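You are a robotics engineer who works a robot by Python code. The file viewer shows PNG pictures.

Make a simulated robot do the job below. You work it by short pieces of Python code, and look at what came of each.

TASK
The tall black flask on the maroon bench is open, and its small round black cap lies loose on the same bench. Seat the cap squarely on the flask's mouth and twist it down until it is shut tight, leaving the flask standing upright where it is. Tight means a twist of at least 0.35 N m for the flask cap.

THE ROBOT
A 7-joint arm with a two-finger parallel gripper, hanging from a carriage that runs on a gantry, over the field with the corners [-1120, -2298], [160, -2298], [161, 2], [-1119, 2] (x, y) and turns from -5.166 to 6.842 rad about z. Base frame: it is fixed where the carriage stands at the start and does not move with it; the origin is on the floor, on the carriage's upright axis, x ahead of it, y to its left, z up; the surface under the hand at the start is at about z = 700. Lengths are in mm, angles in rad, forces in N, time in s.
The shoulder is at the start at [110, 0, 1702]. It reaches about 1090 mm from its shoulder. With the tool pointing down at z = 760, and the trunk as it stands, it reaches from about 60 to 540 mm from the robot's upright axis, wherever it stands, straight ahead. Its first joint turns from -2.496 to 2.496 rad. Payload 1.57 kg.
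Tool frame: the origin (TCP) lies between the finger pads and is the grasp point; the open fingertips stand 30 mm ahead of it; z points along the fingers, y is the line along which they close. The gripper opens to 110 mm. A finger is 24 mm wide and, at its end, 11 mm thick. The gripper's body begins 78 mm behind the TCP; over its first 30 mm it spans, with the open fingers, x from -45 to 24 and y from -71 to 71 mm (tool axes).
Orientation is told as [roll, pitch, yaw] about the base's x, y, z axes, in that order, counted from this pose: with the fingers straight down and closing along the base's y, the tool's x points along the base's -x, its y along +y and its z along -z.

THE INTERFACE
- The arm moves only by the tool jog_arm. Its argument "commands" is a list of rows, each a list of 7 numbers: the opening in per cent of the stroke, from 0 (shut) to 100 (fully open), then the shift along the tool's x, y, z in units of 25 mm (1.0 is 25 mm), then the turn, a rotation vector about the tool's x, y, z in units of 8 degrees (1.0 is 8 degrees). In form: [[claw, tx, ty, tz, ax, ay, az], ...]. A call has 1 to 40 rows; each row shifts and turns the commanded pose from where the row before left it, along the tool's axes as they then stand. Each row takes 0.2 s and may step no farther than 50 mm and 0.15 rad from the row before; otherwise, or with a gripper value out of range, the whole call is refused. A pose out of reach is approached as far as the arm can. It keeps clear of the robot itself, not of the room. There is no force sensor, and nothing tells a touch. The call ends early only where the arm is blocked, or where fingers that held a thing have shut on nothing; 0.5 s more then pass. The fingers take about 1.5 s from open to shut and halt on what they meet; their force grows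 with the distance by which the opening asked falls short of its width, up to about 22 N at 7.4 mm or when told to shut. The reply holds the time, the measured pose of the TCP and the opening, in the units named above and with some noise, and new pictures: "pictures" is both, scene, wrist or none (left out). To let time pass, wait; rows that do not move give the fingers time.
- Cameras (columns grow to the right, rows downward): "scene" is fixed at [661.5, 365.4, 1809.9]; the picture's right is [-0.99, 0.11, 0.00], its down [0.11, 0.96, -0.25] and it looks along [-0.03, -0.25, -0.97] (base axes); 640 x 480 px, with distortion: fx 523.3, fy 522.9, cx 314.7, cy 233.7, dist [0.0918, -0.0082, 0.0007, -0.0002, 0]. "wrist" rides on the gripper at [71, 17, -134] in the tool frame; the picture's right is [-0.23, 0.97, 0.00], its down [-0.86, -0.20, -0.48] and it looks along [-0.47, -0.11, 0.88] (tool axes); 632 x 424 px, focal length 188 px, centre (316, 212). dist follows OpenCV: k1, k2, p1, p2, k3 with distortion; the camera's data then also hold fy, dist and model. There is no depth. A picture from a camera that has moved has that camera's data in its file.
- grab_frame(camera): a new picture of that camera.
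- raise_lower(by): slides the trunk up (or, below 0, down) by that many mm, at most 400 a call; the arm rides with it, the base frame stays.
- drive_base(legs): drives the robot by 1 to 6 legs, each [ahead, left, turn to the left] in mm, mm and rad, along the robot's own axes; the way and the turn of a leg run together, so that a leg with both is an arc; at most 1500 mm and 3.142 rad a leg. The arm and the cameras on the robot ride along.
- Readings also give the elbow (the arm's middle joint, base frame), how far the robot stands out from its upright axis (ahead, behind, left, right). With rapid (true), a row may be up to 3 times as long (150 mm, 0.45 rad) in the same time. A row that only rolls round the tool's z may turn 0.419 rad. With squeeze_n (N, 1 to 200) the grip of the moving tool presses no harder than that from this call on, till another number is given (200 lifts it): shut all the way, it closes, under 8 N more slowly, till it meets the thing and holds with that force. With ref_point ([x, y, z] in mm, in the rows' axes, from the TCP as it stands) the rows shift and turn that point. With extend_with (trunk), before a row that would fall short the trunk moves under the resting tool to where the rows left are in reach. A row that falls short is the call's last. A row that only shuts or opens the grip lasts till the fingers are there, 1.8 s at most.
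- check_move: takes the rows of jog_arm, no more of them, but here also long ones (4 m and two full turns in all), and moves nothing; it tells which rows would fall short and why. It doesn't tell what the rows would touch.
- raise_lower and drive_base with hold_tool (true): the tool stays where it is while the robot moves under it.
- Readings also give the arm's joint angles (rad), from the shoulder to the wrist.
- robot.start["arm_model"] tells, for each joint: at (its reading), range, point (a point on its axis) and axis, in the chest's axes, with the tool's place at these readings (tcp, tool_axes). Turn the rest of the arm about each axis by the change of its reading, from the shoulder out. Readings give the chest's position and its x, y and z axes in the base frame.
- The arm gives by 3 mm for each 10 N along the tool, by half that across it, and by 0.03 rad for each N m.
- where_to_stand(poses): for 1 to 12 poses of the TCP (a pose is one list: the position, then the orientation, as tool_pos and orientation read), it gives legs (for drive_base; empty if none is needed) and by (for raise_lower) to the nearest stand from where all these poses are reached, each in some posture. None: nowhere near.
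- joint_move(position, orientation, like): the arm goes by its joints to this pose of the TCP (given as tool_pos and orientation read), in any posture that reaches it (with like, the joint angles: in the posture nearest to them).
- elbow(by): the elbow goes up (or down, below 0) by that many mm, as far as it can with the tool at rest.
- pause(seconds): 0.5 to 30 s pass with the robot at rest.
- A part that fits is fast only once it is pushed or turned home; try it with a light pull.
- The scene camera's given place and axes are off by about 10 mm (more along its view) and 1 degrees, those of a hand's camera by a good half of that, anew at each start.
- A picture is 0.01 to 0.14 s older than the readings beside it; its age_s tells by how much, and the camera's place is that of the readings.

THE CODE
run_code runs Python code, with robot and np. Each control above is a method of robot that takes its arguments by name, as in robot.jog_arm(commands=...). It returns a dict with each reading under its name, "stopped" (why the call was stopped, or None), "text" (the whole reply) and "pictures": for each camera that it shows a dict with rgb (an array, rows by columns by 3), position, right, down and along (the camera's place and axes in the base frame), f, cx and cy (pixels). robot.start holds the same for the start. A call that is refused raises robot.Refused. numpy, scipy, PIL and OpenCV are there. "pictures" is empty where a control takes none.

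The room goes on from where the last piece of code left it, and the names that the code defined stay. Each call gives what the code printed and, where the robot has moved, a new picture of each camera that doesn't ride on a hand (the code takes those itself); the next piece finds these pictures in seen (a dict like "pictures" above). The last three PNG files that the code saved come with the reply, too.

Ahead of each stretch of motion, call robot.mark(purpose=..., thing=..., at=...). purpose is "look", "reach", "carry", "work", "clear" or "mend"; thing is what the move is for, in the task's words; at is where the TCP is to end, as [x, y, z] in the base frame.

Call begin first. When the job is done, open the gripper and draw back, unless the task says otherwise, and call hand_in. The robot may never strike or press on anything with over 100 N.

Request:
begin()

```text
The code runs in /workdir/runs/start0.
time_s: 0.0
tool_pos: [662.0, -311.7, 1206.5]
orientation: [0.0, 0.0, 0.001]
finger_gap: 110.2
joint angles: [-0.22, 0.546, 0.499, -0.026, -0.059, -0.501, -0.771]
elbow: [513.7, -169.4, 1539.7]
trunk travel left (down, up): [-555.0, 40.0]
robot x, y, heading: [-2.3, -1.8, 0.002]
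stands out: [729.0, 140.0, 103.0, 383.0]
chest position: [-0.7, 0.3, 1616.5]
chest axes: [[1.0, 0.0, 0.0], [0.0, 1.0, 0.0], [0.0, 0.0, 1.0]]
at 0 s; pictures: scene
```

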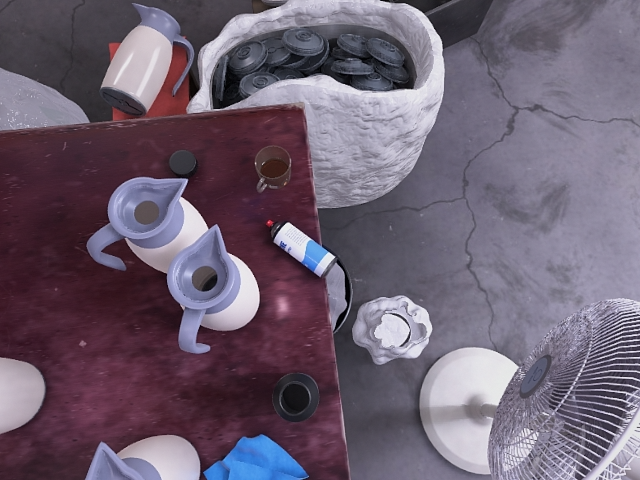

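```python
from PIL import Image
import cv2, json
s=robot.start
print({k:v for k,v in s.items() if k not in('pictures',)})
for k,v in s['pictures'].items(): print(k,{a:b for a,b in v.items() if a!='rgb'})
w=robot.grab_frame(camera='wrist')
print(w['text'])
for k,v in w['pictures'].items(): print(k,{a:b for a,b in v.items() if a!='rgb'})
W0=w['pictures']['wrist']
S0=s['pictures']['scene']
Image.fromarray(W0['rgb']).resize((1264,848),Image.LANCZOS).save('w0.png')
Image.fromarray(S0['rgb']).resize((1280,960),Image.LANCZOS).save('s0.png')
```

```text
{'stopped': None, 'text': 'time_s: 0.0\ntool_pos: [662.0, -311.7, 1206.5]\norientation: [0.0, 0.0, 0.001]\nfinger_gap: 110.2\njoint angles: [-0.22, 0.546, 0.499, -0.026, -0.059, -0.501, -0.771]\nelbow: [513.7, -169.4, 1539.7]\ntrunk travel left (down, up): [-555.0, 40.0]\nrobot x, y, heading: [-2.3, -1.8, 0.002]\nstands out: [729.0, 140.0, 103.0, 383.0]\nchest position: [-0.7, 0.3, 1616.5]\nchest axes: [[1.0, 0.0, 0.0], [0.0, 1.0, 0.0], [0.0, 0.0, 1.0]]', 'time_s': 0.0, 'tool_pos': [662.0, -311.7, 1206.5], 'orientation': [0.0, 0.0, 0.001], 'finger_gap': 110.2, 'joint angles': [-0.22, 0.546, 0.499, -0.026, -0.059, -0.501, -0.771], 'elbow': [513.7, -169.4, 1539.7], 'trunk travel left (down, up)': [-555.0, 40.0], 'robot x, y, heading': [-2.3, -1.8, 0.002], 'stands out': [729.0, 140.0, 103.0, 383.0], 'chest position': [-0.7, 0.3, 1616.5], 'chest axes': [[1.0, 0.0, 0.0], [0.0, 1.0, 0.0], [0.0, 0.0, 1.0]], 'arm_model': {'at': [-0.22061, 0.54699, 0.49829, -0.02688, -0.05899, -0.50073, -0.77074], 'range': [[-2.46091, 2.46091], [-0.41888, 0.64577], [-0.62832, 0.62832], [-0.29671, 0.64577], [-2.86234, 2.86234], [-0.68068, 0.68068], [-3.00197, 3.00197]], 'point': [[110.0, 0.0, 85.0], [199.5, 20.1, -85.5], [325.5, 16.4, -76.9], [511.6, -165.8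, -77.5], [558.2, -211.1, -82.0], [662.3, -312.1, -178.5], [662.2, -312.1, -238.5]], 'axis': [[0.0, 0.0, -1.0], [0.6565, -2.9273, 0.0], [0.1368, 0.0307, -1.9951], [-2.7937, -2.853, -0.2355], [0.7156, -0.695, -0.0693], [-2.0902, -2.152, -0.0001], [-0.0004, 0.0004, -1.0]], 'slides': [False, False, False, False, False, False, False], 'tcp': [662.2, -312.0, -411.5], 'tool_axes': [[-1.0, 0.0002, 0.0004], [0.0002, 1.0, 0.0004], [-0.0004, 0.0004, -1.0]]}}
scene {'position': array([ 661.5,  365.4, 1809.9]), 'right': array([-0.9937,  0.1116,  0.    ]), 'down': array([ 0.1081,  0.9621, -0.2505]), 'along': array([-0.028 , -0.2489, -0.9681]), 'f': 523.3, 'cx': 314.7, 'cy': 233.7, 'fy': 522.9, 'dist': array([ 0.0918, -0.0082,  0.0007, -0.0002,  0.    ]), 'model': 'radial', 'age_s': 0.044}
wrist {'position': array([ 592.5, -295.7, 1338.4]), 'right': array([ 0.2275,  0.9738, -0.001 ]), 'down': array([ 0.8553, -0.1993,  0.4782]), 'along': array([ 0.4655, -0.1096, -0.8782]), 'f': 188.4, 'cx': 316.0, 'cy': 212.0, 'age_s': 0.017}
taken
wrist {'position': array([ 592.5, -295.7, 1338.4]), 'right': array([ 0.2275,  0.9738, -0.001 ]), 'down': array([ 0.8553, -0.1993,  0.4782]), 'along': array([ 0.4655, -0.1096, -0.8782]), 'f': 188.4, 'cx': 316.0, 'cy': 212.0, 'age_s': 0.017}
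at 0 s; pictures: w0.png, s0.png
```

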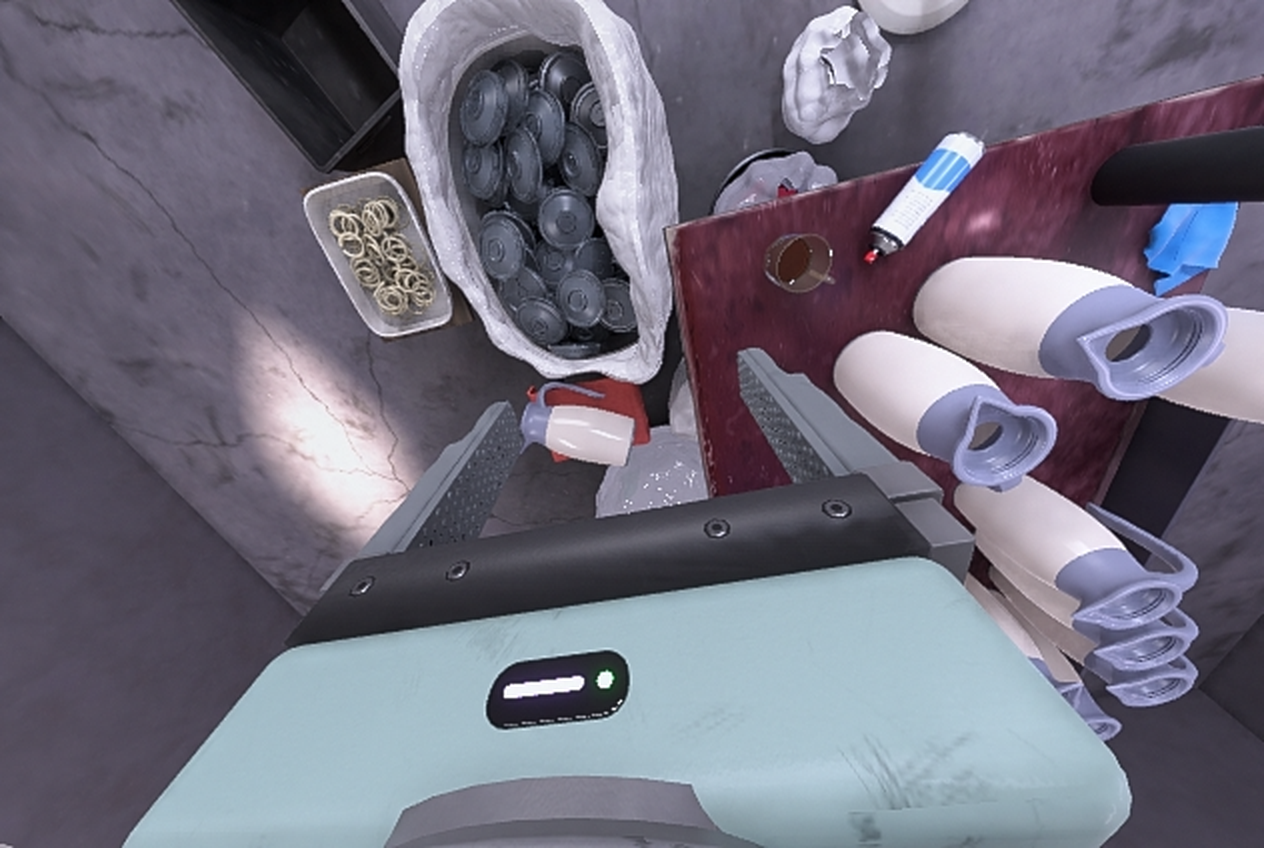

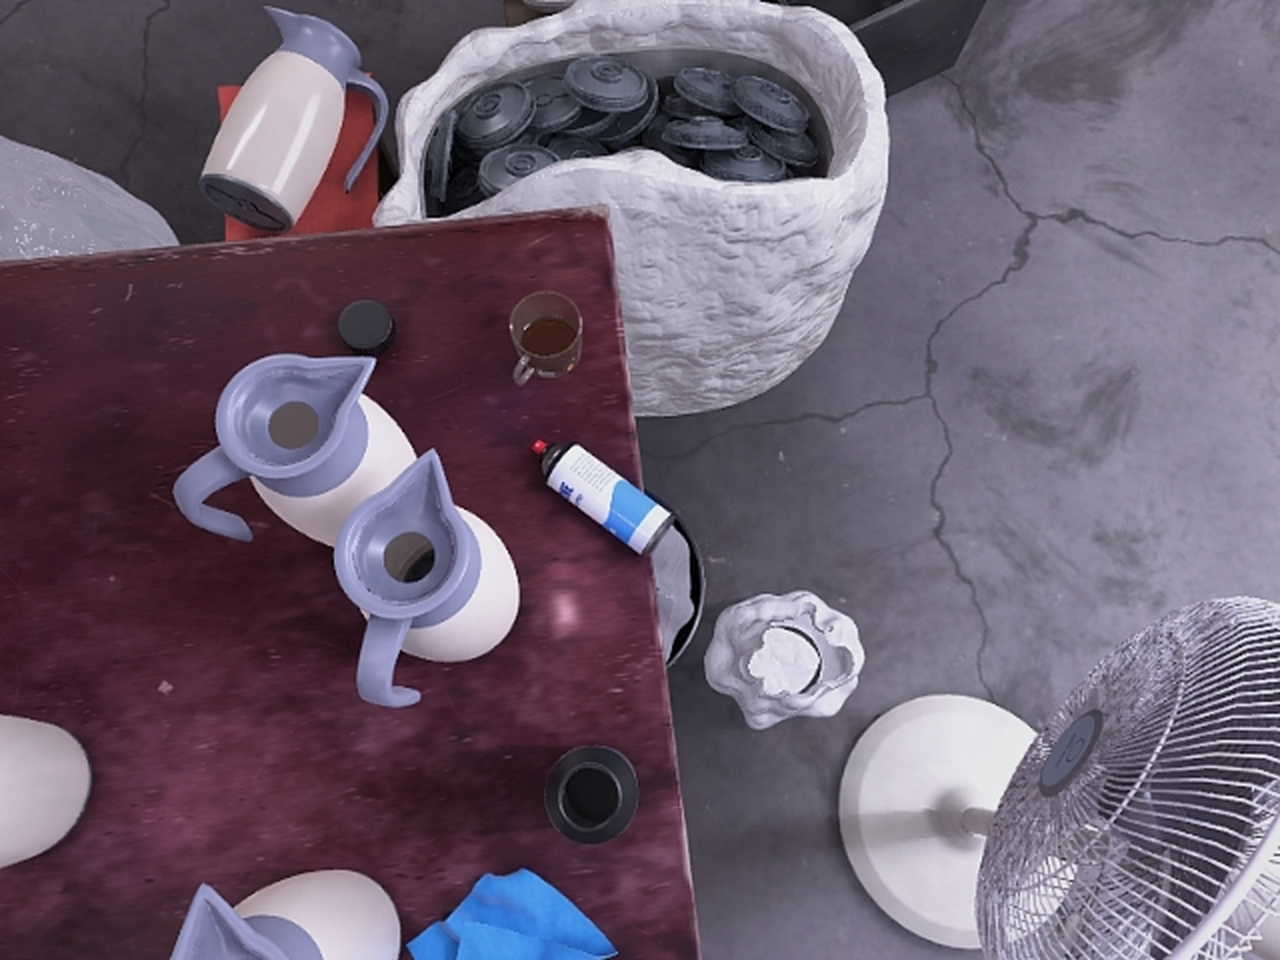

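```python
from scipy.spatial.transform import Rotation as Rot
def ray(P,u,v):
    fy=P.get('fy',P['f'])
    if 'dist' in P:
        K=np.array([[P['f'],0,P['cx']],[0,fy,P['cy']],[0,0,1]])
        x,y=cv2.undistortPoints(np.array([[[u,v]]],float),K,np.array(P['dist']))[0,0]
    else: x,y=(u-P['cx'])/P['f'],(v-P['cy'])/fy
    d=x*np.array(P['right'])+y*np.array(P['down'])+np.array(P['along'])
    return np.array(P['position'],float),d/np.linalg.norm(d)
def atz(P,u,v,z):
    o,d=ray(P,u,v); return o+d*(z-o[2])/d[2]
def proj(P,X):
    X=np.atleast_2d(X)-P['position']
    z=X@P['along']; x=X@P['right']/z; y=X@P['down']/z
    if 'dist' in P:
        k1,k2,p1,p2,k3=P['dist']; r2=x*x+y*y; g=1+k1*r2+k2*r2*r2+k3*r2**3
        x,y=x*g+2*p1*x*y+p2*(r2+2*x*x), y*g+p1*(r2+2*y*y)+2*p2*x*y
    return np.c_[P['cx']+P['f']*x,P['cy']+P.get('fy',P['f'])*y]
def tri(obs):
    A=np.zeros((3,3));b=np.zeros(3);rs=[]
    for P,u,v in obs:
        o,d=ray(P,u,v);M=np.eye(3)-np.outer(d,d);A+=M;b+=M@o;rs.append((o,M))
    X=np.linalg.solve(A,b); return X,[round(float(np.linalg.norm(M@(X-o))),1) for o,M in rs]
def crop(P,box,sc,name,gam=1.0):
    a=P['rgb'] if isinstance(P,dict) else P
    a=(255*(a/255.)**gam).astype(np.uint8)
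    im=Image.fromarray(a).crop(box); im=im.resize((im.width*sc,im.height*sc),Image.BICUBIC); im.save(name); return im
np.set_printoptions(precision=3,suppress=True)
h=lambda u,v:(u/2-.25,v/2-.25)
for n,a,b in [('corner',(608,206),(666,228)),('can tip',(539,446),(870,257)),('spout1',(375,359),(976,388)),('spout2',(434,450),(1082,341))]:
    print(n,tri([(S0,*h(*a)),(W0,*h(*b))]))
print(atz(S0,*h(366,324),730),atz(S0,*h(591,795),950))
crop(S0,(256,360,336,440),10,'a.png',0.55)
crop(S0,(150,130,230,210),10,'b.png',0.55)
crop(W0,(512,30,632,130),8,'c.png',0.55)
```

```text
corner (array([ 617.212, -248.42 ,  677.111]), [1.4, 1.4])
can tip (array([725.063,  46.569, 708.128]), [0.5, 0.5])
spout1 (array([838.229,  29.173, 961.203]), [4.8, 4.8])
spout2 (array([797.53 , 115.563, 968.739]), [0.3, 0.3])
[ 899.657 -106.758  730.   ] [696.091 402.464 950.   ]
at 0 s; pictures: a.png, b.png, c.png
```

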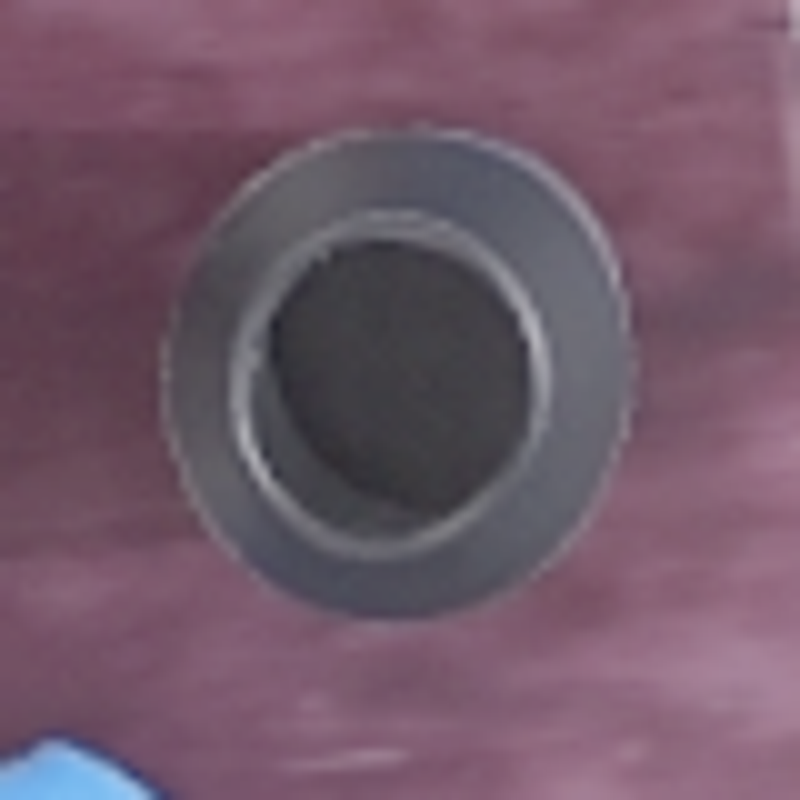

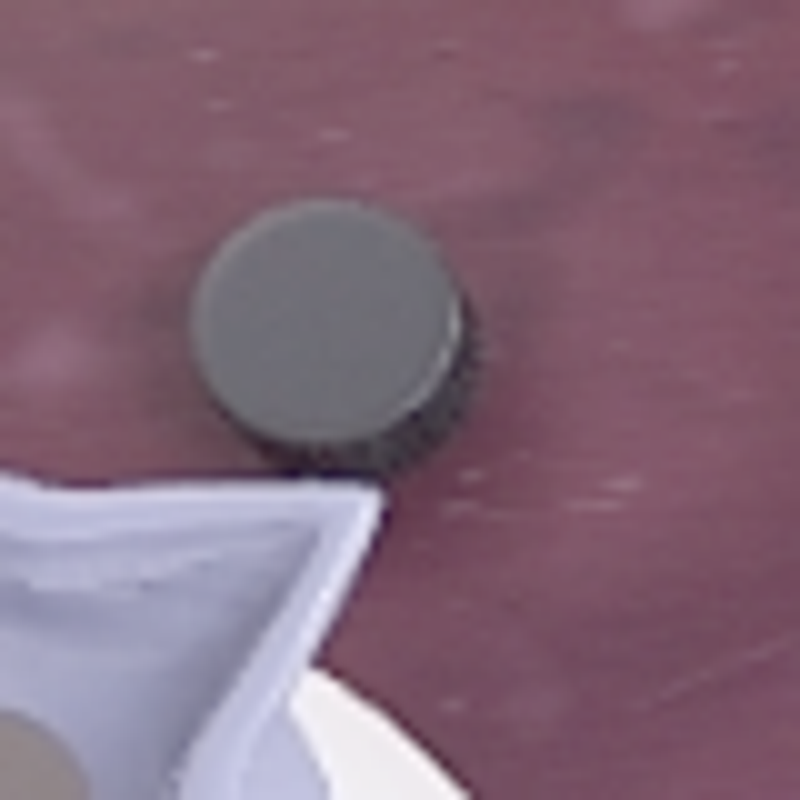

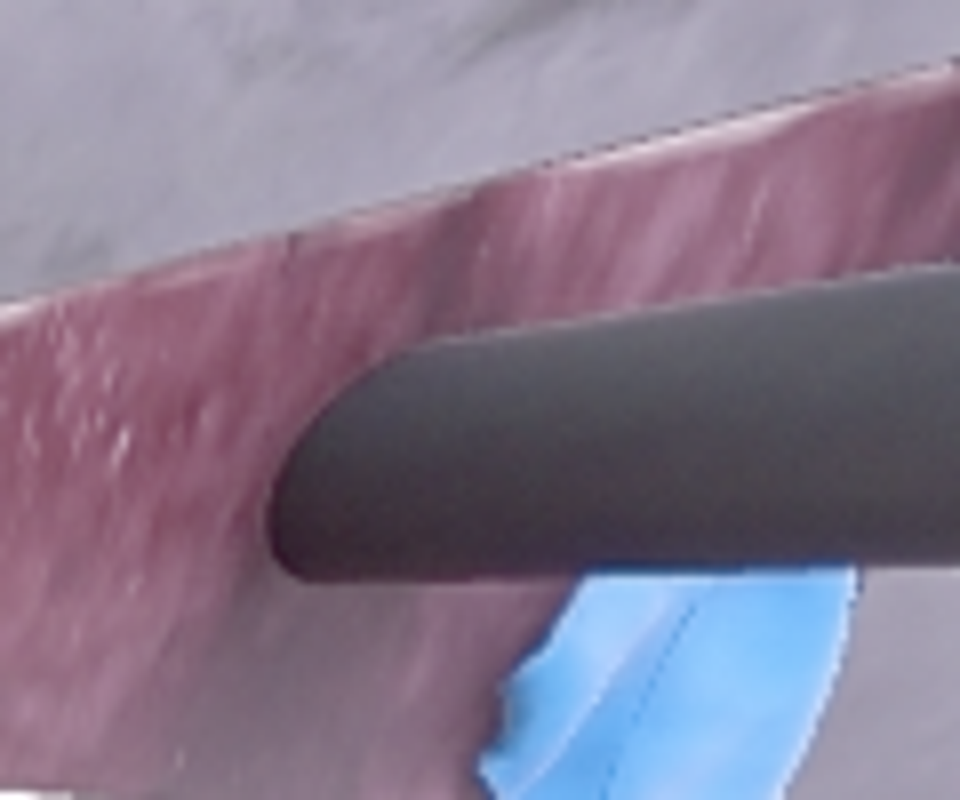

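```python
print(robot.where_to_stand(poses=[[900,-107,725,0,0,1.57],[900,-107,1050,0,0,1.57],[696,402,1060,0,0,3.1],[696,402,950,0,0,3.1]])['text'])
AM=s['arm_model']
def fk(q,chest=np.zeros(3),Rc=np.eye(3)):
    T=np.eye(4);pts=[]
    for i in range(7):
        p=np.array(AM['point'][i]);a=np.array(AM['axis'][i])
        pts.append(chest+Rc@(T[:3,:3]@p+T[:3,3]))
        R=Rot.from_rotvec(a*(q[i]-AM['at'][i])).as_matrix();M=np.eye(4);M[:3,:3]=R;M[:3,3]=p-R@p;T=T@M
    return chest+Rc@(T[:3,:3]@AM['tcp']+T[:3,3]),Rc@T[:3,:3]@np.array(AM['tool_axes']).T,np.array(pts)
R0=np.diag([-1.,1,-1])
def Rof(o): return Rot.from_euler('xyz',o).as_matrix()@R0
from scipy.optimize import least_squares
rg=np.array(AM['range'])
def ik(p,o,chest,q0):
    q0=np.array(q0);G=np.array([1,3,2,4,1,3,.1])
    def f(q):
        P,R,_=fk(q,np.array(chest,float));return np.r_[P-p,300*Rot.from_matrix(R@Rof(o).T).as_rotvec(),.5*G*(q-q0)]
    r=least_squares(f,np.clip(q0,rg[:,0]+1e-3,rg[:,1]-1e-3),bounds=(rg[:,0],rg[:,1]));return r.x,np.linalg.norm(r.fun[:6])
for cz in (1216,1270,1320):
  q=AM['at'];print(cz)
  for p,y,c in [((900,-120,1150),1.57,1616),((900,-107,720),1.57,cz),((880,-107,1040),1.9,cz),((696,402,1050),3.3,cz),((696,402,940),3.3,cz)]:
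    q,e=ik(np.array(p),[0,0,y],[155,0,c],q);print(p,q,round(e,1),fk(q,np.array([155,0,c]))[2][3])
print(atz(S0,478,410,0),[atz(S0,536,376,z) for z in (700,900,1100)],[atz(S0,620,299,z) for z in (700,900,1100)])
```

```text
legs: [[157.9, -74.9, 0.0], [0.0, 0.0, -0.262]]
by: -400.0
1216
(900, -120, 1150) [-0.403  0.503  0.394 -0.026  0.045 -0.474 -1.962] 0.0 [ 714.151  -43.239 1500.666]
(900, -107, 720) [-0.388  0.479  0.368 -0.022  0.092 -0.462 -1.93 ] 0.0 [ 715.78   -37.817 1077.722]
(880, -107, 1040) [-0.663  0.646  0.504  0.085 -0.38  -0.681 -2.406] 34.5 [ 687.17    10.943 1214.323]
(696, 402, 1050) [-1.782  0.646  0.612  0.118 -0.457 -0.681 -2.969] 57.2 [ 473.32   343.892 1196.312]
(696, 402, 940) [-1.737  0.646  0.628  0.049 -0.378 -0.63  -2.914] 13.5 [ 492.812  326.946 1193.365]
1270
(900, -120, 1150) [-0.403  0.503  0.394 -0.026  0.045 -0.474 -1.962] 0.0 [ 714.151  -43.239 1500.666]
(900, -107, 720) [-0.276  0.431  0.281  0.008  0.15  -0.457 -1.87 ] 0.0 [ 713.823  -49.545 1080.741]
(880, -107, 1040) [-0.714  0.646  0.554  0.072 -0.361 -0.668 -2.423] 0.0 [ 678.457    9.109 1260.226]
(696, 402, 1050) [-1.772  0.646  0.628  0.1   -0.413 -0.681 -2.964] 16.5 [ 481.027  334.85  1247.365]
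(696, 402, 940) [-1.696  0.646  0.628 -0.017 -0.357 -0.546 -2.857] 10.4 [ 505.887  317.436 1247.365]
1320
(900, -120, 1150) [-0.403  0.503  0.394 -0.026  0.045 -0.474 -1.962] 0.0 [ 714.151  -43.239 1500.666]
(900, -107, 720) [ 0.014  0.374  0.073  0.087  0.064 -0.491 -1.722] 1.6 [ 693.303  -75.267 1060.019]
(880, -107, 1040) [-0.739  0.566  0.597  0.107 -0.132 -0.681 -2.412] 0.0 [ 677.788    6.634 1251.549]
(696, 402, 1050) [-1.741  0.646  0.628  0.056 -0.381 -0.639 -2.921] 13.1 [ 491.456  327.887 1297.365]
(696, 402, 940) [-1.661  0.634  0.628 -0.066 -0.318 -0.474 -2.83 ] 0.0 [ 516.656  310.905 1290.503]
[150.573 543.799   0.   ] [array([221.213, 422.597, 700.   ]), array([300.551, 412.291, 900.   ]), array([ 379.889,  401.984, 1100.   ])] [array([ 19.046, 288.448, 700.   ]), array([134.814, 302.315, 900.   ]), array([ 250.582,  316.181, 1100.   ])]
at 0 s; pictures: scene
```

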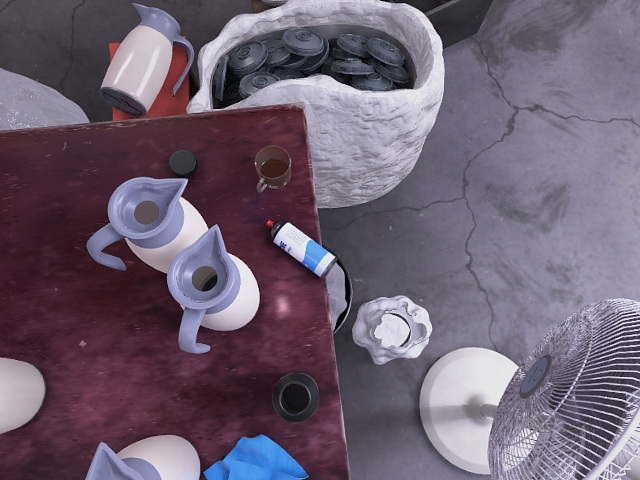

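```python
LOG=[];WP={}
def pose(r): return np.array(r['tool_pos'],float),Rof(r['orientation'])
def rows_from(path,claw):
    rows=[]
    for i in range(1,len(path)):
        p0,Ra=path[i-1];p1,Rb=path[i]
        c=claw[i-1] if hasattr(claw,'__len__') else claw
        rows.append([float(c)]+list(Ra.T@(p1-p0)/25)+list(Rot.from_matrix(Ra.T@Rb).as_rotvec()/np.radians(8)))
    return [[float(x) for x in r] for r in rows]
def line(a,b,step=30,astep=.11,n=None,ease=True):
    rv=Rot.from_matrix(b[1]@a[1].T).as_rotvec()
    if n is None: n=max(1,int(np.ceil(max(np.linalg.norm(b[0]-a[0])/step,np.linalg.norm(rv)/astep))))
    t=np.linspace(0,1,n+1)
    if ease: t=.5*t+.5*(t*t*(3-2*t))
    return [(a[0]+(b[0]-a[0])*k,Rot.from_rotvec(rv*k).as_matrix()@a[1]) for k in t]
def show(r): print({k:r.get(k) for k in('stopped','time_s','tool_pos','orientation','finger_gap','joint angles','elbow','chest position')})
def wshot(name,sc=2):
    P=robot.grab_frame(camera='wrist')['pictures']['wrist'];WP[name]=P
    Image.fromarray(P['rgb']).resize((632*sc,424*sc),Image.LANCZOS).save(name+'.png');return P
WP['w0']=W0
robot.mark(purpose='reach',thing='flask cap',at=[895,-125,1200])
r=robot.drive_base(legs=[[155,0,0]]);print(r['text'])
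W1=wshot('w1')
rows=rows_from(line(pose(r),(np.array([895,-125,1200.]),Rof([0,0,1.57]))),100)
c=robot.check_move(commands=rows);print(c['text'])
```

```text
time_s: 1.6
tool_pos: [815.7, -310.4, 1204.4]
orientation: [0.0, 0.0, 0.003]
finger_gap: 110.2
joint angles: [-0.22, 0.546, 0.497, -0.026, -0.059, -0.501, -0.77]
elbow: [667.9, -165.9, 1542.1]
trunk travel left (down, up): [-555.0, 40.0]
robot x, y, heading: [158.6, 3.4, 0.003]
stands out: [729.0, 140.0, 103.0, 383.0]
chest position: [153.6, 1.0, 1616.1]
chest axes: [[1.0, 0.0015, 0.0], [-0.0015, 1.0, 0.0], [0.0, 0.0, 1.0]]
every row is in reach
at 2 s; pictures: scene, w1.png
```

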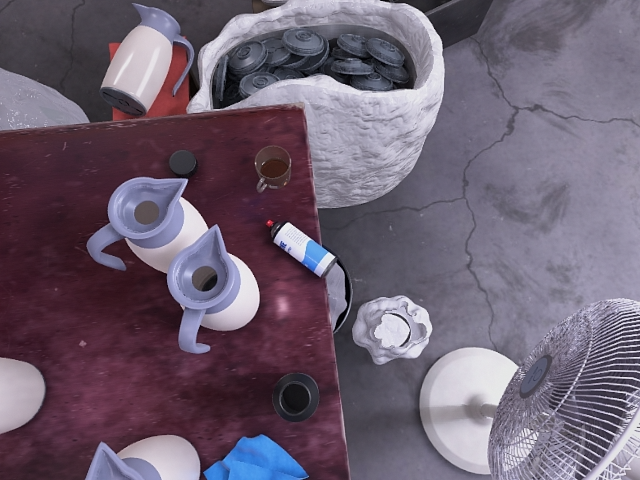

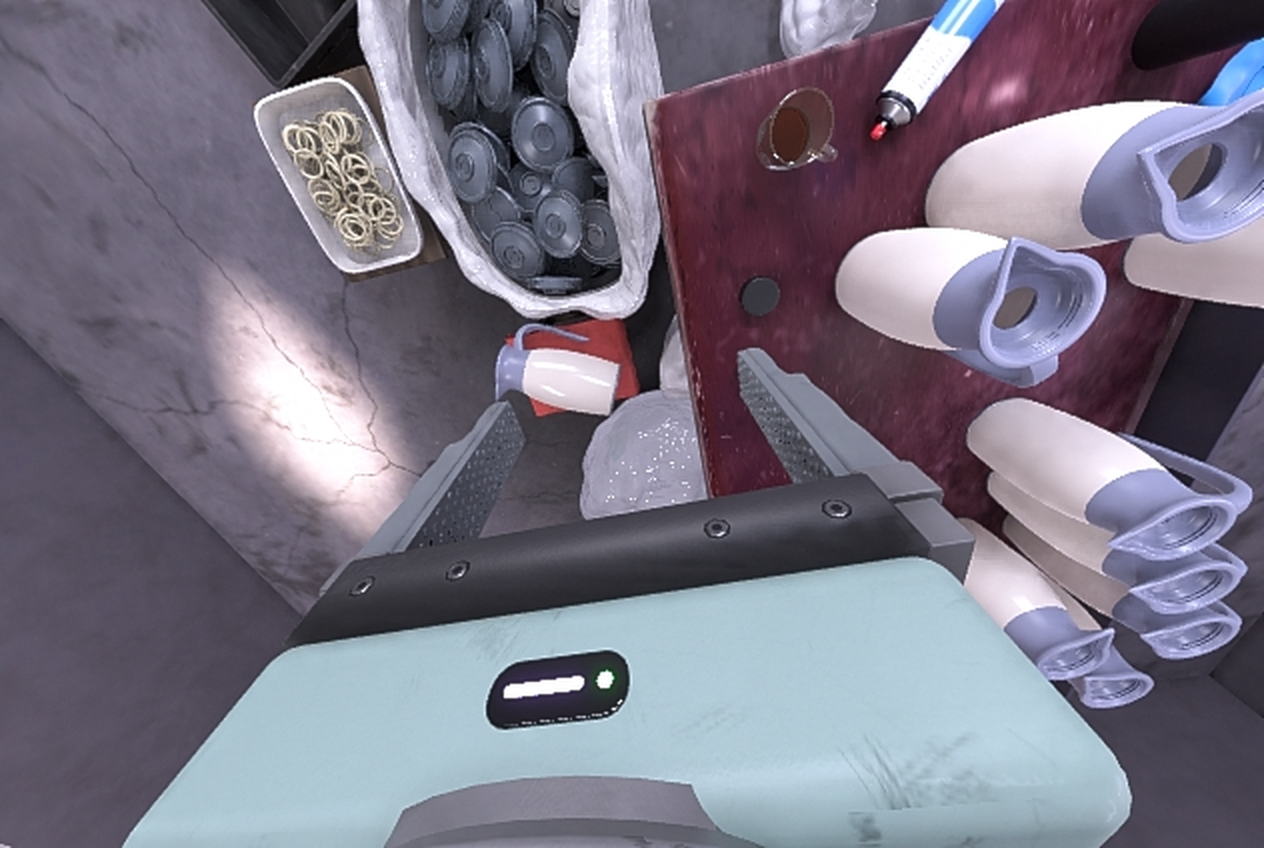

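```python
print('cap',tri([(S0,182.1,161.6),(W1,*h(761,296))]))
for n,a,b,c in [('corner',(608,206),(666,228),(645,103)),('can tip',(539,446),(870,257),(877,132)),('spout1',(375,359),(976,388),(1012,238)),('spout2',(434,450),(1082,341),(1140,150))]:
    print(n,tri([(S0,*h(*a)),(W0,*h(*b)),(W1,*h(*c))]),tri([(W0,*h(*b)),(W1,*h(*c))]))
print([atz(W1,*h(761,296),z) for z in (700,725)])
```

```text
cap (array([ 903.057, -117.978,  704.496]), [3.6, 3.6])
corner (array([ 616.426, -247.936,  679.229]), [2.3, 0.9, 1.6]) (array([ 615.568, -248.37 ,  683.081]), [0.3, 0.3])
can tip (array([723.426,  46.249, 709.212]), [2.1, 0.9, 3.0]) (array([721.107,  37.636, 724.604]), [0.0, 0.0])
spout1 (array([837.75 ,  29.774, 962.769]), [4.9, 4.9, 1.5]) (array([840.463,  40.474, 950.488]), [1.4, 1.4])
spout2 (array([795.418, 114.704, 967.849]), [2.1, 2.6, 4.5]) (array([789.484,  97.788, 982.763]), [1.5, 1.5])
[array([ 900.483, -116.853,  700.   ]), array([ 894.473, -123.868,  725.   ])]
at 2 s; pictures: none, as the robot has not moved
```

```python
robot.mark(purpose='reach',thing='flask cap',at=[899,-120,1160])
rows=rows_from(line(pose(r),(np.array([899,-120,1160.]),Rof([0,0,1.57]))),90)
print(robot.check_move(commands=rows)['text'])
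r=robot.jog_arm(commands=rows);show(r)
W2=wshot('w2')
```

```text
every row is in reach
{'stopped': None, 'time_s': 5.1, 'tool_pos': [900.1, -120.6, 1159.9], 'orientation': [0.001, -0.002, 1.569], 'finger_gap': 99.1, 'joint angles': [-0.307, 0.562, 0.351, -0.098, -0.077, -0.424, -1.934], 'elbow': [719.2, -53.4, 1532.3], 'chest position': [154.0, 1.0, 1616.3]}
at 5 s; pictures: scene, w2.png
```

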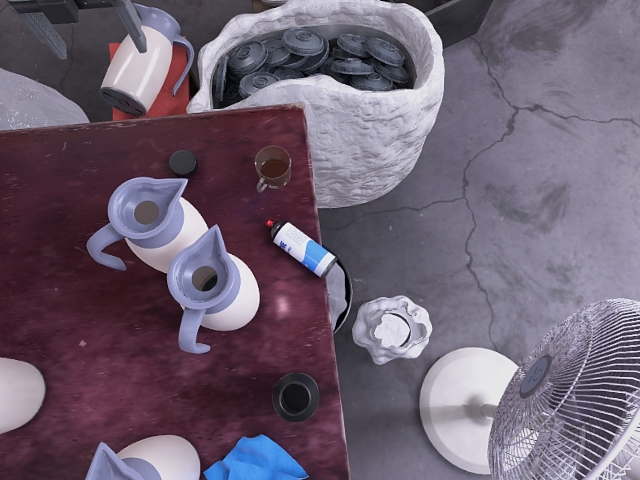

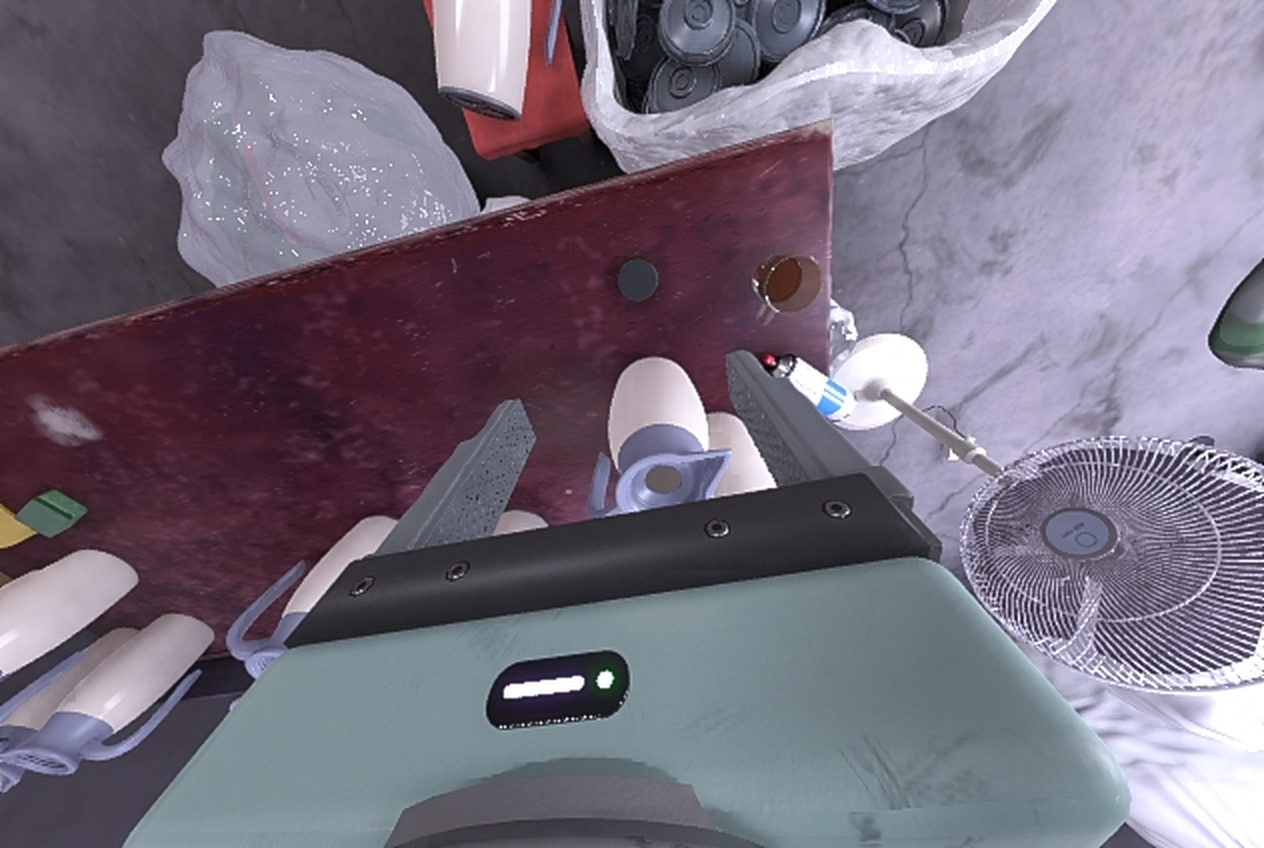

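```python
S2=seen['scene'];r2=r
print('hub',tri([(S0,*h(1071,752)),(W2,*h(1078,534))]))
print('cap',tri([(S0,182.1,161.6),(W1,*h(761,296)),(W2,*h(638,280))]),tri([(W1,*h(761,296)),(W2,*h(638,280))]))
print('corner',tri([(W0,*h(666,228)),(W1,*h(645,103)),(W2,*h(832,120))]))
print('spout',tri([(W1,*h(1012,238)),(W2,*h(730,451))]))
print('can',tri([(W0,*h(870,257)),(W1,*h(877,132)),(W2,*h(769,361))]))
print([atz(W2,*h(655,357),z) for z in (690,750,800)],[atz(W1,*h(836,288),z) for z in (690,750,800)])
print(r['text'])
```

```text
hub (array([279.575, 415.776, 840.335]), [1.7, 1.7])
cap (array([ 899.472, -115.952,  710.635]), [5.8, 4.0, 5.3]) (array([ 897.094, -115.509,  706.316]), [3.6, 3.6])
corner (array([ 614.455, -245.637,  685.592]), [3.4, 3.0, 6.4])
spout (array([836.785,  33.922, 964.396]), [2.9, 2.9])
can (array([721.132,  45.266, 717.864]), [3.8, 3.5, 7.1])
[array([894.926,  13.811, 690.   ]), array([893.979,  -6.618, 750.   ]), array([893.189, -23.642, 800.   ])] [array([917.962,   6.446, 690.   ]), array([902.142, -21.533, 750.   ]), array([888.959, -44.849, 800.   ])]
time_s: 5.1
tool_pos: [900.1, -120.6, 1159.9]
orientation: [0.001, -0.002, 1.569]
finger_gap: 99.1
joint angles: [-0.307, 0.562, 0.351, -0.098, -0.077, -0.424, -1.934]
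elbow: [719.2, -53.4, 1532.3]
joints allow a turn about the tool's z of: [4.887, -1.222]
trunk travel left (down, up): [-555.0, 40.0]
robot x, y, heading: [159.0, 3.4, 0.003]
stands out: [812.0, 140.0, 117.0, 218.0]
chest position: [154.0, 1.0, 1616.3]
chest axes: [[1.0, 0.0014, 0.0], [-0.0014, 1.0, 0.0], [0.0, 0.0, 1.0]]
at 5 s; pictures: none, as the robot has not moved
```

```python
robot.mark(purpose='reach',thing='flask cap',at=[900,-120,790])
r=robot.raise_lower(by=-370);show(r);r3=r
W3=wshot('w3')
```

```text
{'stopped': None, 'time_s': 10.0, 'tool_pos': [901.5, -119.8, 791.1], 'orientation': [0.001, -0.003, 1.568], 'finger_gap': 99.1, 'joint angles': [-0.318, 0.56, 0.356, -0.093, -0.073, -0.428, -1.937], 'elbow': [715.4, -50.8, 1163.1], 'chest position': [155.0, -0.4, 1245.8]}
at 10 s; pictures: scene, w3.png
```

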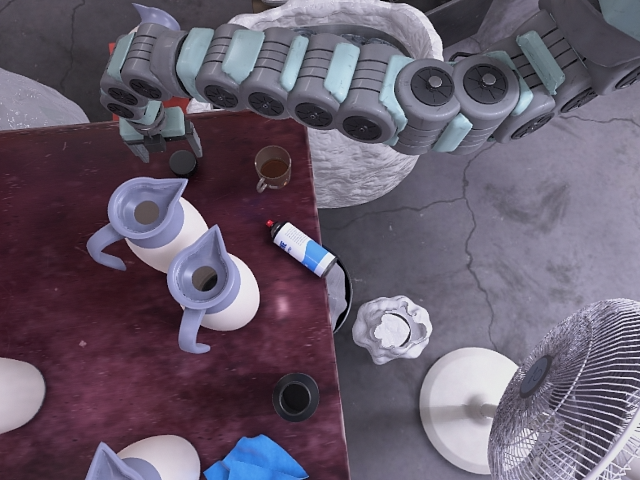

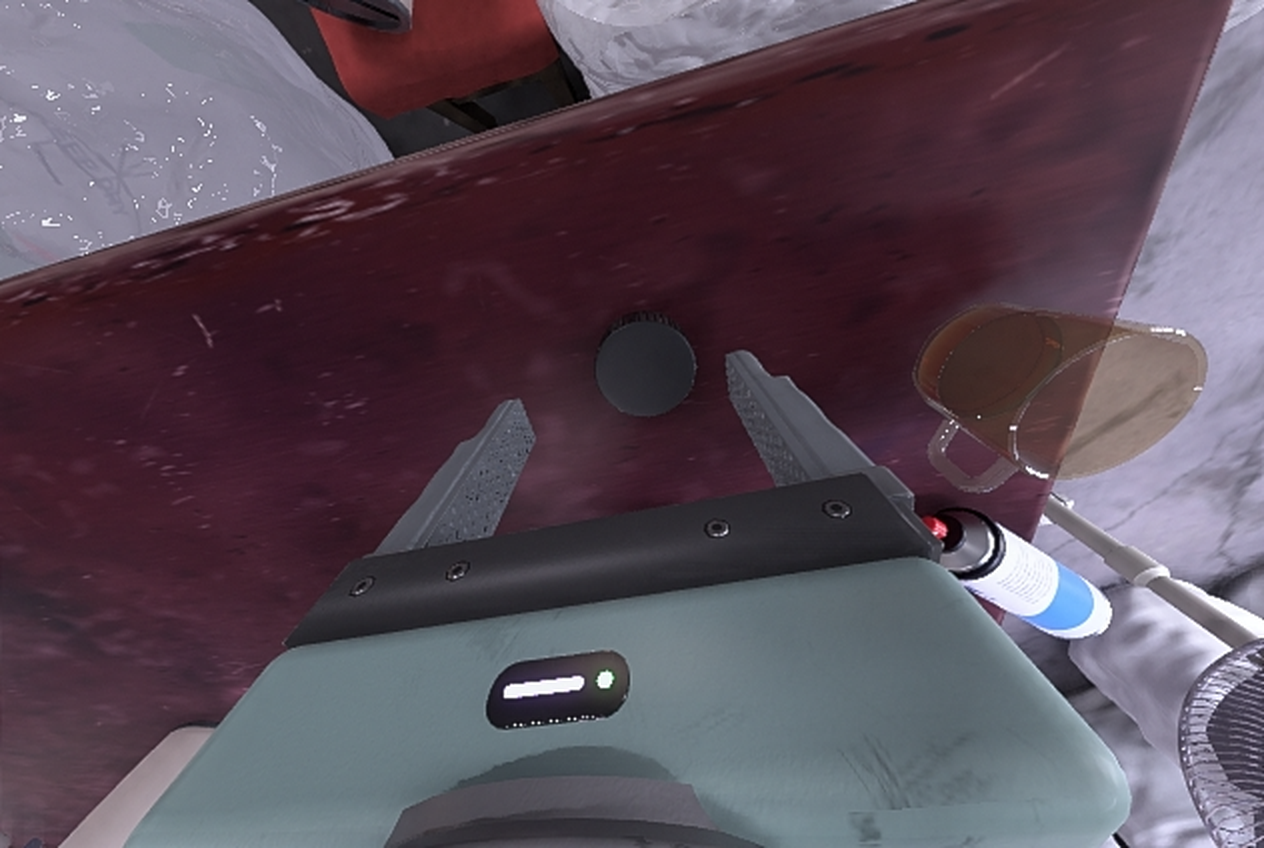

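```python
S3=seen['scene']
def avgshot(cam,n=6):
    Ps=[robot.grab_frame(camera=cam)['pictures'][cam] for i in range(n)]
    P=dict(Ps[0]);P['rgb']=np.mean([p['rgb'] for p in Ps],0)
    for k in('position','right','down','along'):P[k]=np.mean([p[k] for p in Ps],0)
    print(np.std([p['position'] for p in Ps],0),np.std([p['rgb'] for p in Ps],0).mean())
    return P
W3=avgshot('wrist');WP['w3']=W3
print(W3['position'])
g=robot.grab_frame(camera='wrist');print(g.keys())
crop(W3,(240,140,400,240),8,'a.png',0.55)
crop(S3,(110,100,220,190),10,'b.png',0.6)
crop(S2,(20,0,170,70),8,'c.png',0.6)
```

```text
[0. 0. 0.] 3.217164942026052
[ 886.6 -192.   924.3]
dict_keys(['stopped', 'text', 'taken', 'pictures'])
at 10 s; pictures: a.png, b.png, c.png
```

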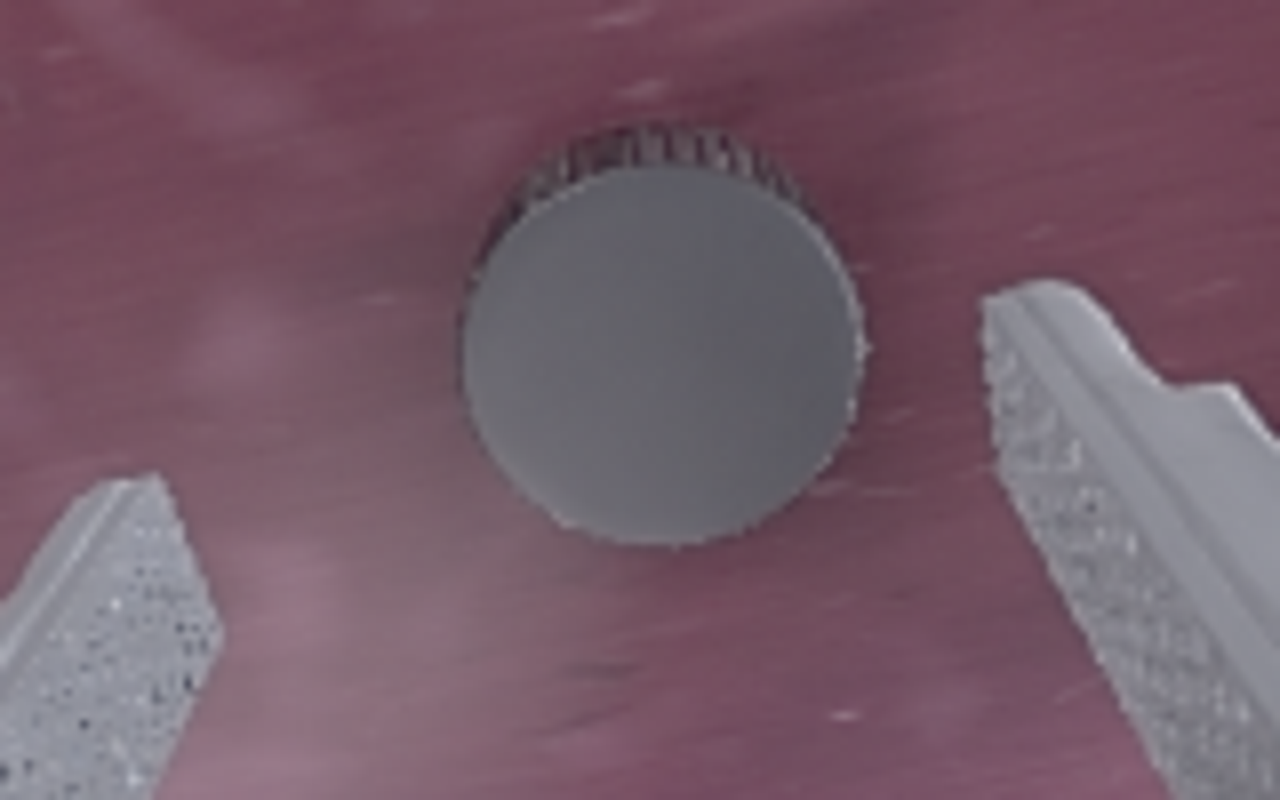

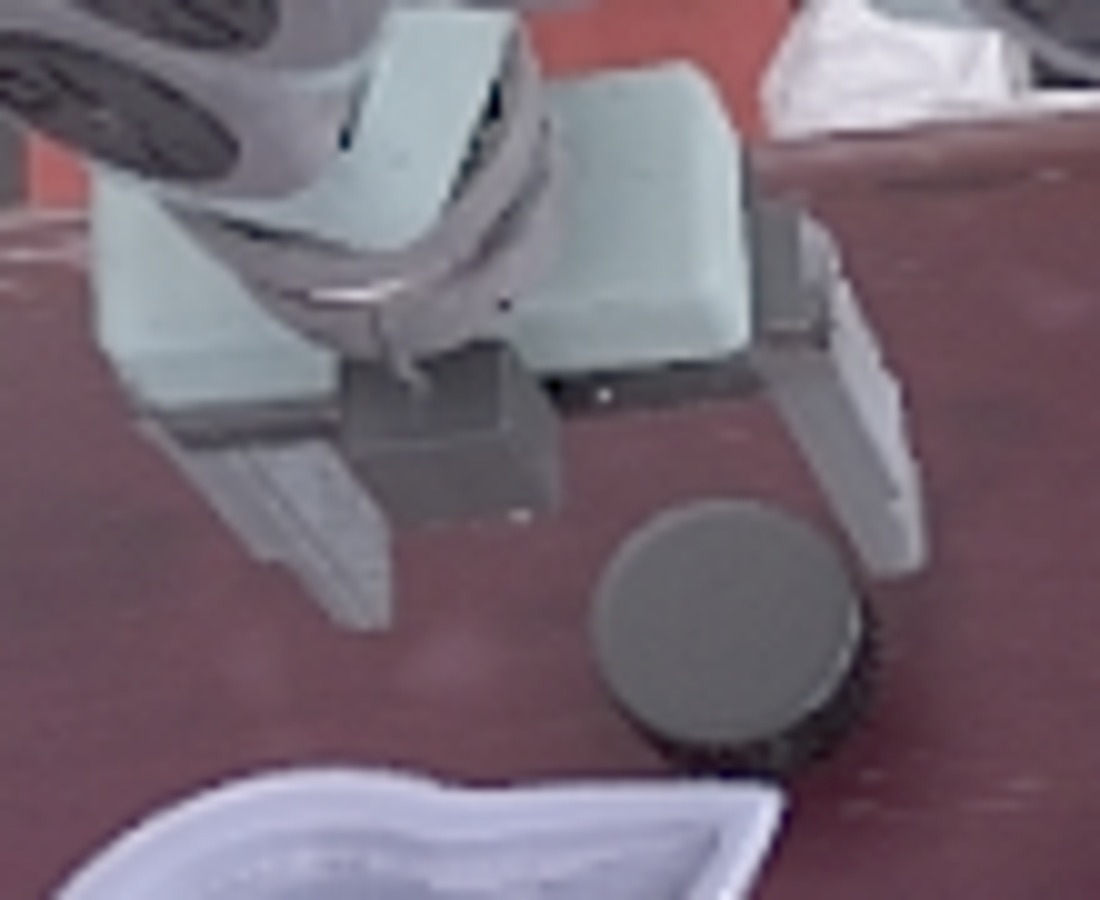

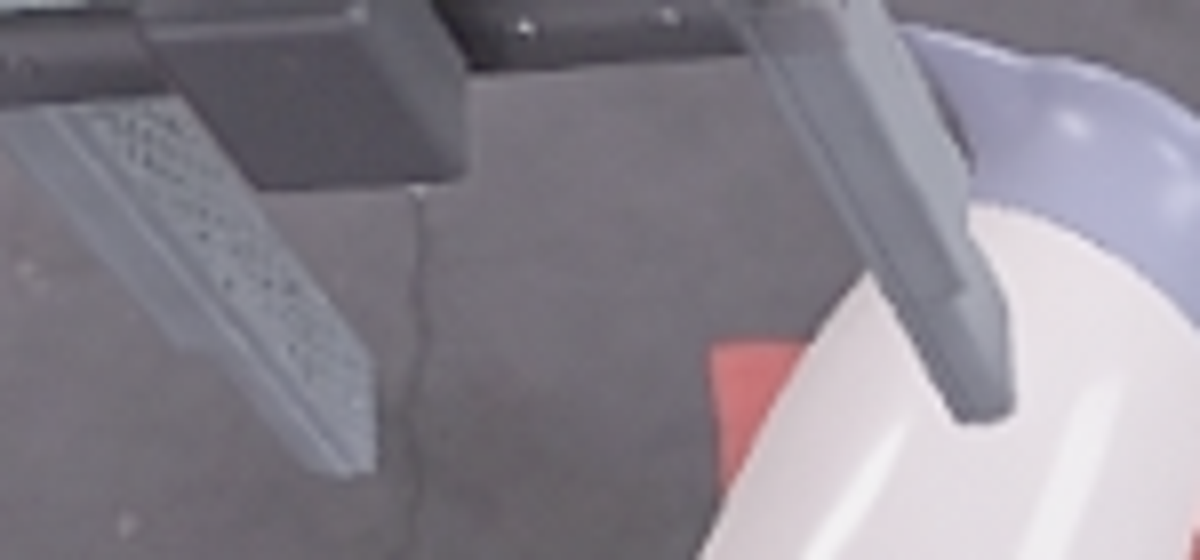

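```python
def rect(P,z,x0=600,x1=1250,y0=-260,y1=120,res=1.):
    xs=np.arange(x0,x1,res);ys=np.arange(y0,y1,res);X,Y=np.meshgrid(xs,ys)
    uv=proj(P,np.c_[X.ravel(),Y.ravel(),np.full(X.size,z)]).astype(np.float32)
    return cv2.remap(P['rgb'].astype(np.float32),uv[:,0].reshape(X.shape),uv[:,1].reshape(X.shape),cv2.INTER_CUBIC)
def G(a,g=.6): return (255*(np.clip(a,0,255)/255)**g).astype(np.uint8)
Sa=dict(S0);Sa['rgb']=(S0['rgb'].astype(float)+S2['rgb'])/2
ims=[rect(P,683) for P in(Sa,W1,W2,W3)]
Image.fromarray(G(np.vstack([np.hstack(ims[:2]),np.hstack(ims[2:])])*2,.9)).save('a.png')
```

```text
at 10 s; pictures: a.png
```

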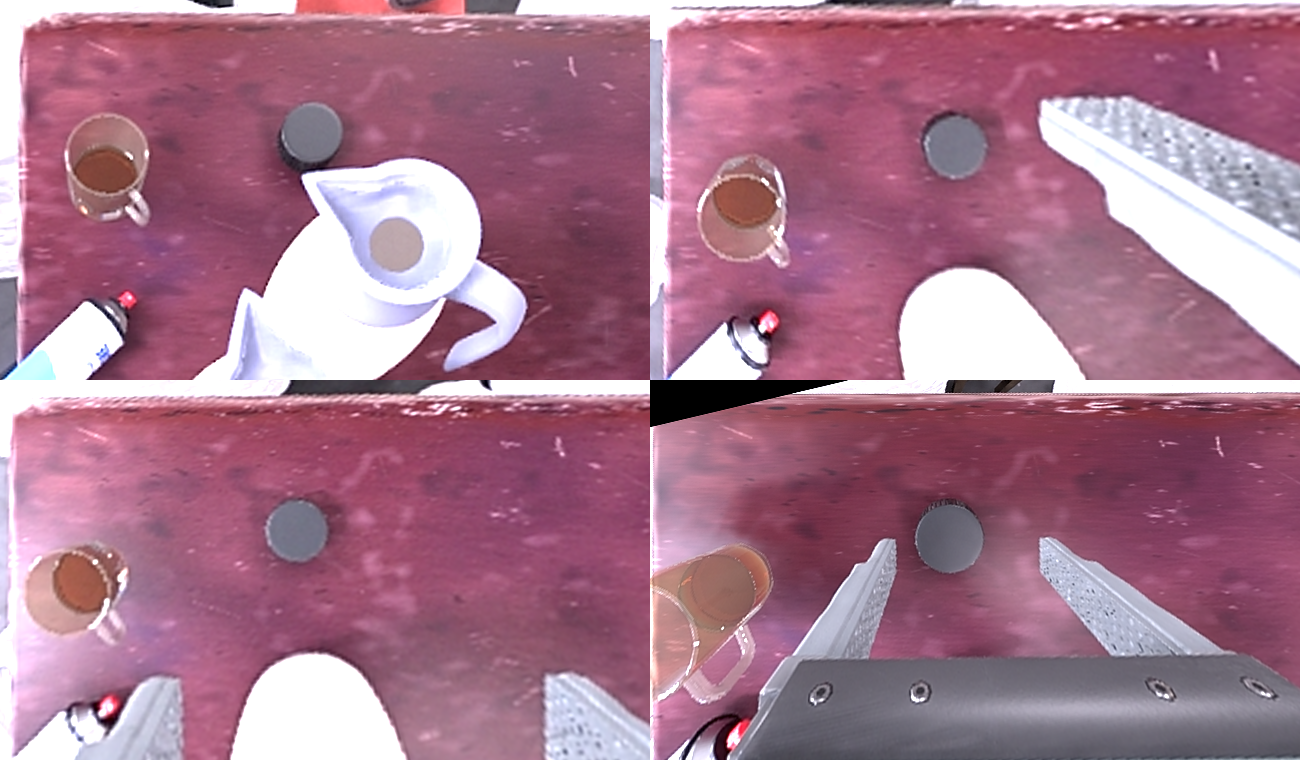

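```python
BX=dict(x0=600,x1=1350,y0=-260,y1=640)
def feat(a):
    g=np.log(np.clip(a,1,255).mean(2)+10).astype(np.float32)
    return cv2.GaussianBlur(g,(0,0),1.8)-cv2.GaussianBlur(g,(0,0),10)
def bmask(a):
    b=cv2.GaussianBlur(a,(0,0),1.5)
    m=(b[...,0]>b[...,1]*1.22+3)&(b[...,2]>b[...,1]*1.02)
    return cv2.erode(m.astype(np.uint8),np.ones((17,17),np.uint8))
def match(Pref,P,z=683,hw=25,sr=22,thr=.72,step=30):
    A=rect(Pref,z,**BX);B=rect(P,z,**BX);fa,fb,ma,mb=feat(A),feat(B),bmask(A),bmask(B);out={}
    for j in range(hw+sr,A.shape[0]-hw-sr,step):
        for i in range(hw+sr,A.shape[1]-hw-sr,step):
            if ma[j-hw:j+hw+1,i-hw:i+hw+1].mean()<.995: continue
            c=cv2.matchTemplate(fb[j-hw-sr:j+hw+sr+1,i-hw-sr:i+hw+sr+1],fa[j-hw:j+hw+1,i-hw:i+hw+1],cv2.TM_CCOEFF_NORMED)
            _,mx,_,(a,b)=cv2.minMaxLoc(c)
            if mx<thr or min(a,b)<1 or max(a,b)>2*sr-1: continue
            ii,jj=i+a-sr,j+b-sr
            if mb[jj-hw:jj+hw+1,ii-hw:ii+hw+1].mean()<.995: continue
            da=.5*(c[b,a-1]-c[b,a+1])/(c[b,a-1]-2*mx+c[b,a+1]);db=.5*(c[b-1,a]-c[b+1,a])/(c[b-1,a]-2*mx+c[b+1,a])
            out[(i,j)]=(proj(Pref,[BX['x0']+i,BX['y0']+j,z])[0],proj(P,[BX['x0']+ii+da,BX['y0']+jj+db,z])[0])
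    return out
M={k:match(Sa,WP[k]) for k in('w0','w1','w2','w3')};print({k:len(v) for k,v in M.items()})
def axes(P): return np.c_[P['right'],P['down'],P['along']]
def adj(P,d):
    Q=dict(P);A=axes(P);B=A@Rot.from_rotvec(d[3:6]).as_matrix()
    Q['position']=P['position']+A@d[:3];Q['right'],Q['down'],Q['along']=B.T;return Q
# nominal wrist camera in the tool frame
for P,rr in((W0,s),(W2,r2),(W3,r3)):
    p,R=pose(rr);print(R.T@(P['position']-p),(R.T@axes(P)).T.ravel())
cp=lambda b,sc,X,Y:(b[0]+X/sc-.5,b[1]+Y/sc-.5)
p,R=pose(r3)
FT=np.array([[12,-49.55,30],[-12,-49.55,30],[12,49.55,30],[-12,49.55,30]])
FW=np.array([cp((240,140),8,*x) for x in[(160,472),(225,635),(982,299),(998,470)]])
print(proj(W3,p+FT@R.T),FW)
FS2=np.array([cp((20,0),8,*x) for x in[(376,358),(376,470),(955,421)]]);FS3=np.array([cp((110,100),10,*x) for x in[(390,628),(868,576)]])
print(proj(S3,p+FT[[1,3]]@R.T),FS3)
p,R=pose(r2);print(proj(S2,p+FT[[0,1,3]]@R.T),FS2)
```

```text
{'w0': 45, 'w1': 62, 'w2': 80, 'w3': 51}
[  69.484   16.069 -131.9  ] [-0.228  0.974  0.001 -0.855 -0.2   -0.478 -0.465 -0.11   0.878]
[  70.759   14.706 -133.527] [-0.229  0.974  0.    -0.855 -0.201 -0.478 -0.466 -0.11   0.878]
[  71.841   14.831 -133.401] [-0.228  0.974  0.001 -0.856 -0.2   -0.477 -0.465 -0.109  0.879]
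[[264.328 197.29 ]
 [272.801 218.564]
 [369.468 174.086]
 [371.894 198.099]] [[259.5   198.5  ]
 [267.625 218.875]
 [362.25  176.875]
 [364.25  198.25 ]]
[[154.686 158.021]
 [201.677 153.588]] [[148.5 162.3]
 [196.3 157.1]]
[[ 77.025  40.961]
 [ 77.378  55.877]
 [148.144  50.505]] [[ 66.5    44.25 ]
 [ 66.5    58.25 ]
 [138.875  52.125]]
at 10 s; pictures: none, as the robot has not moved
```

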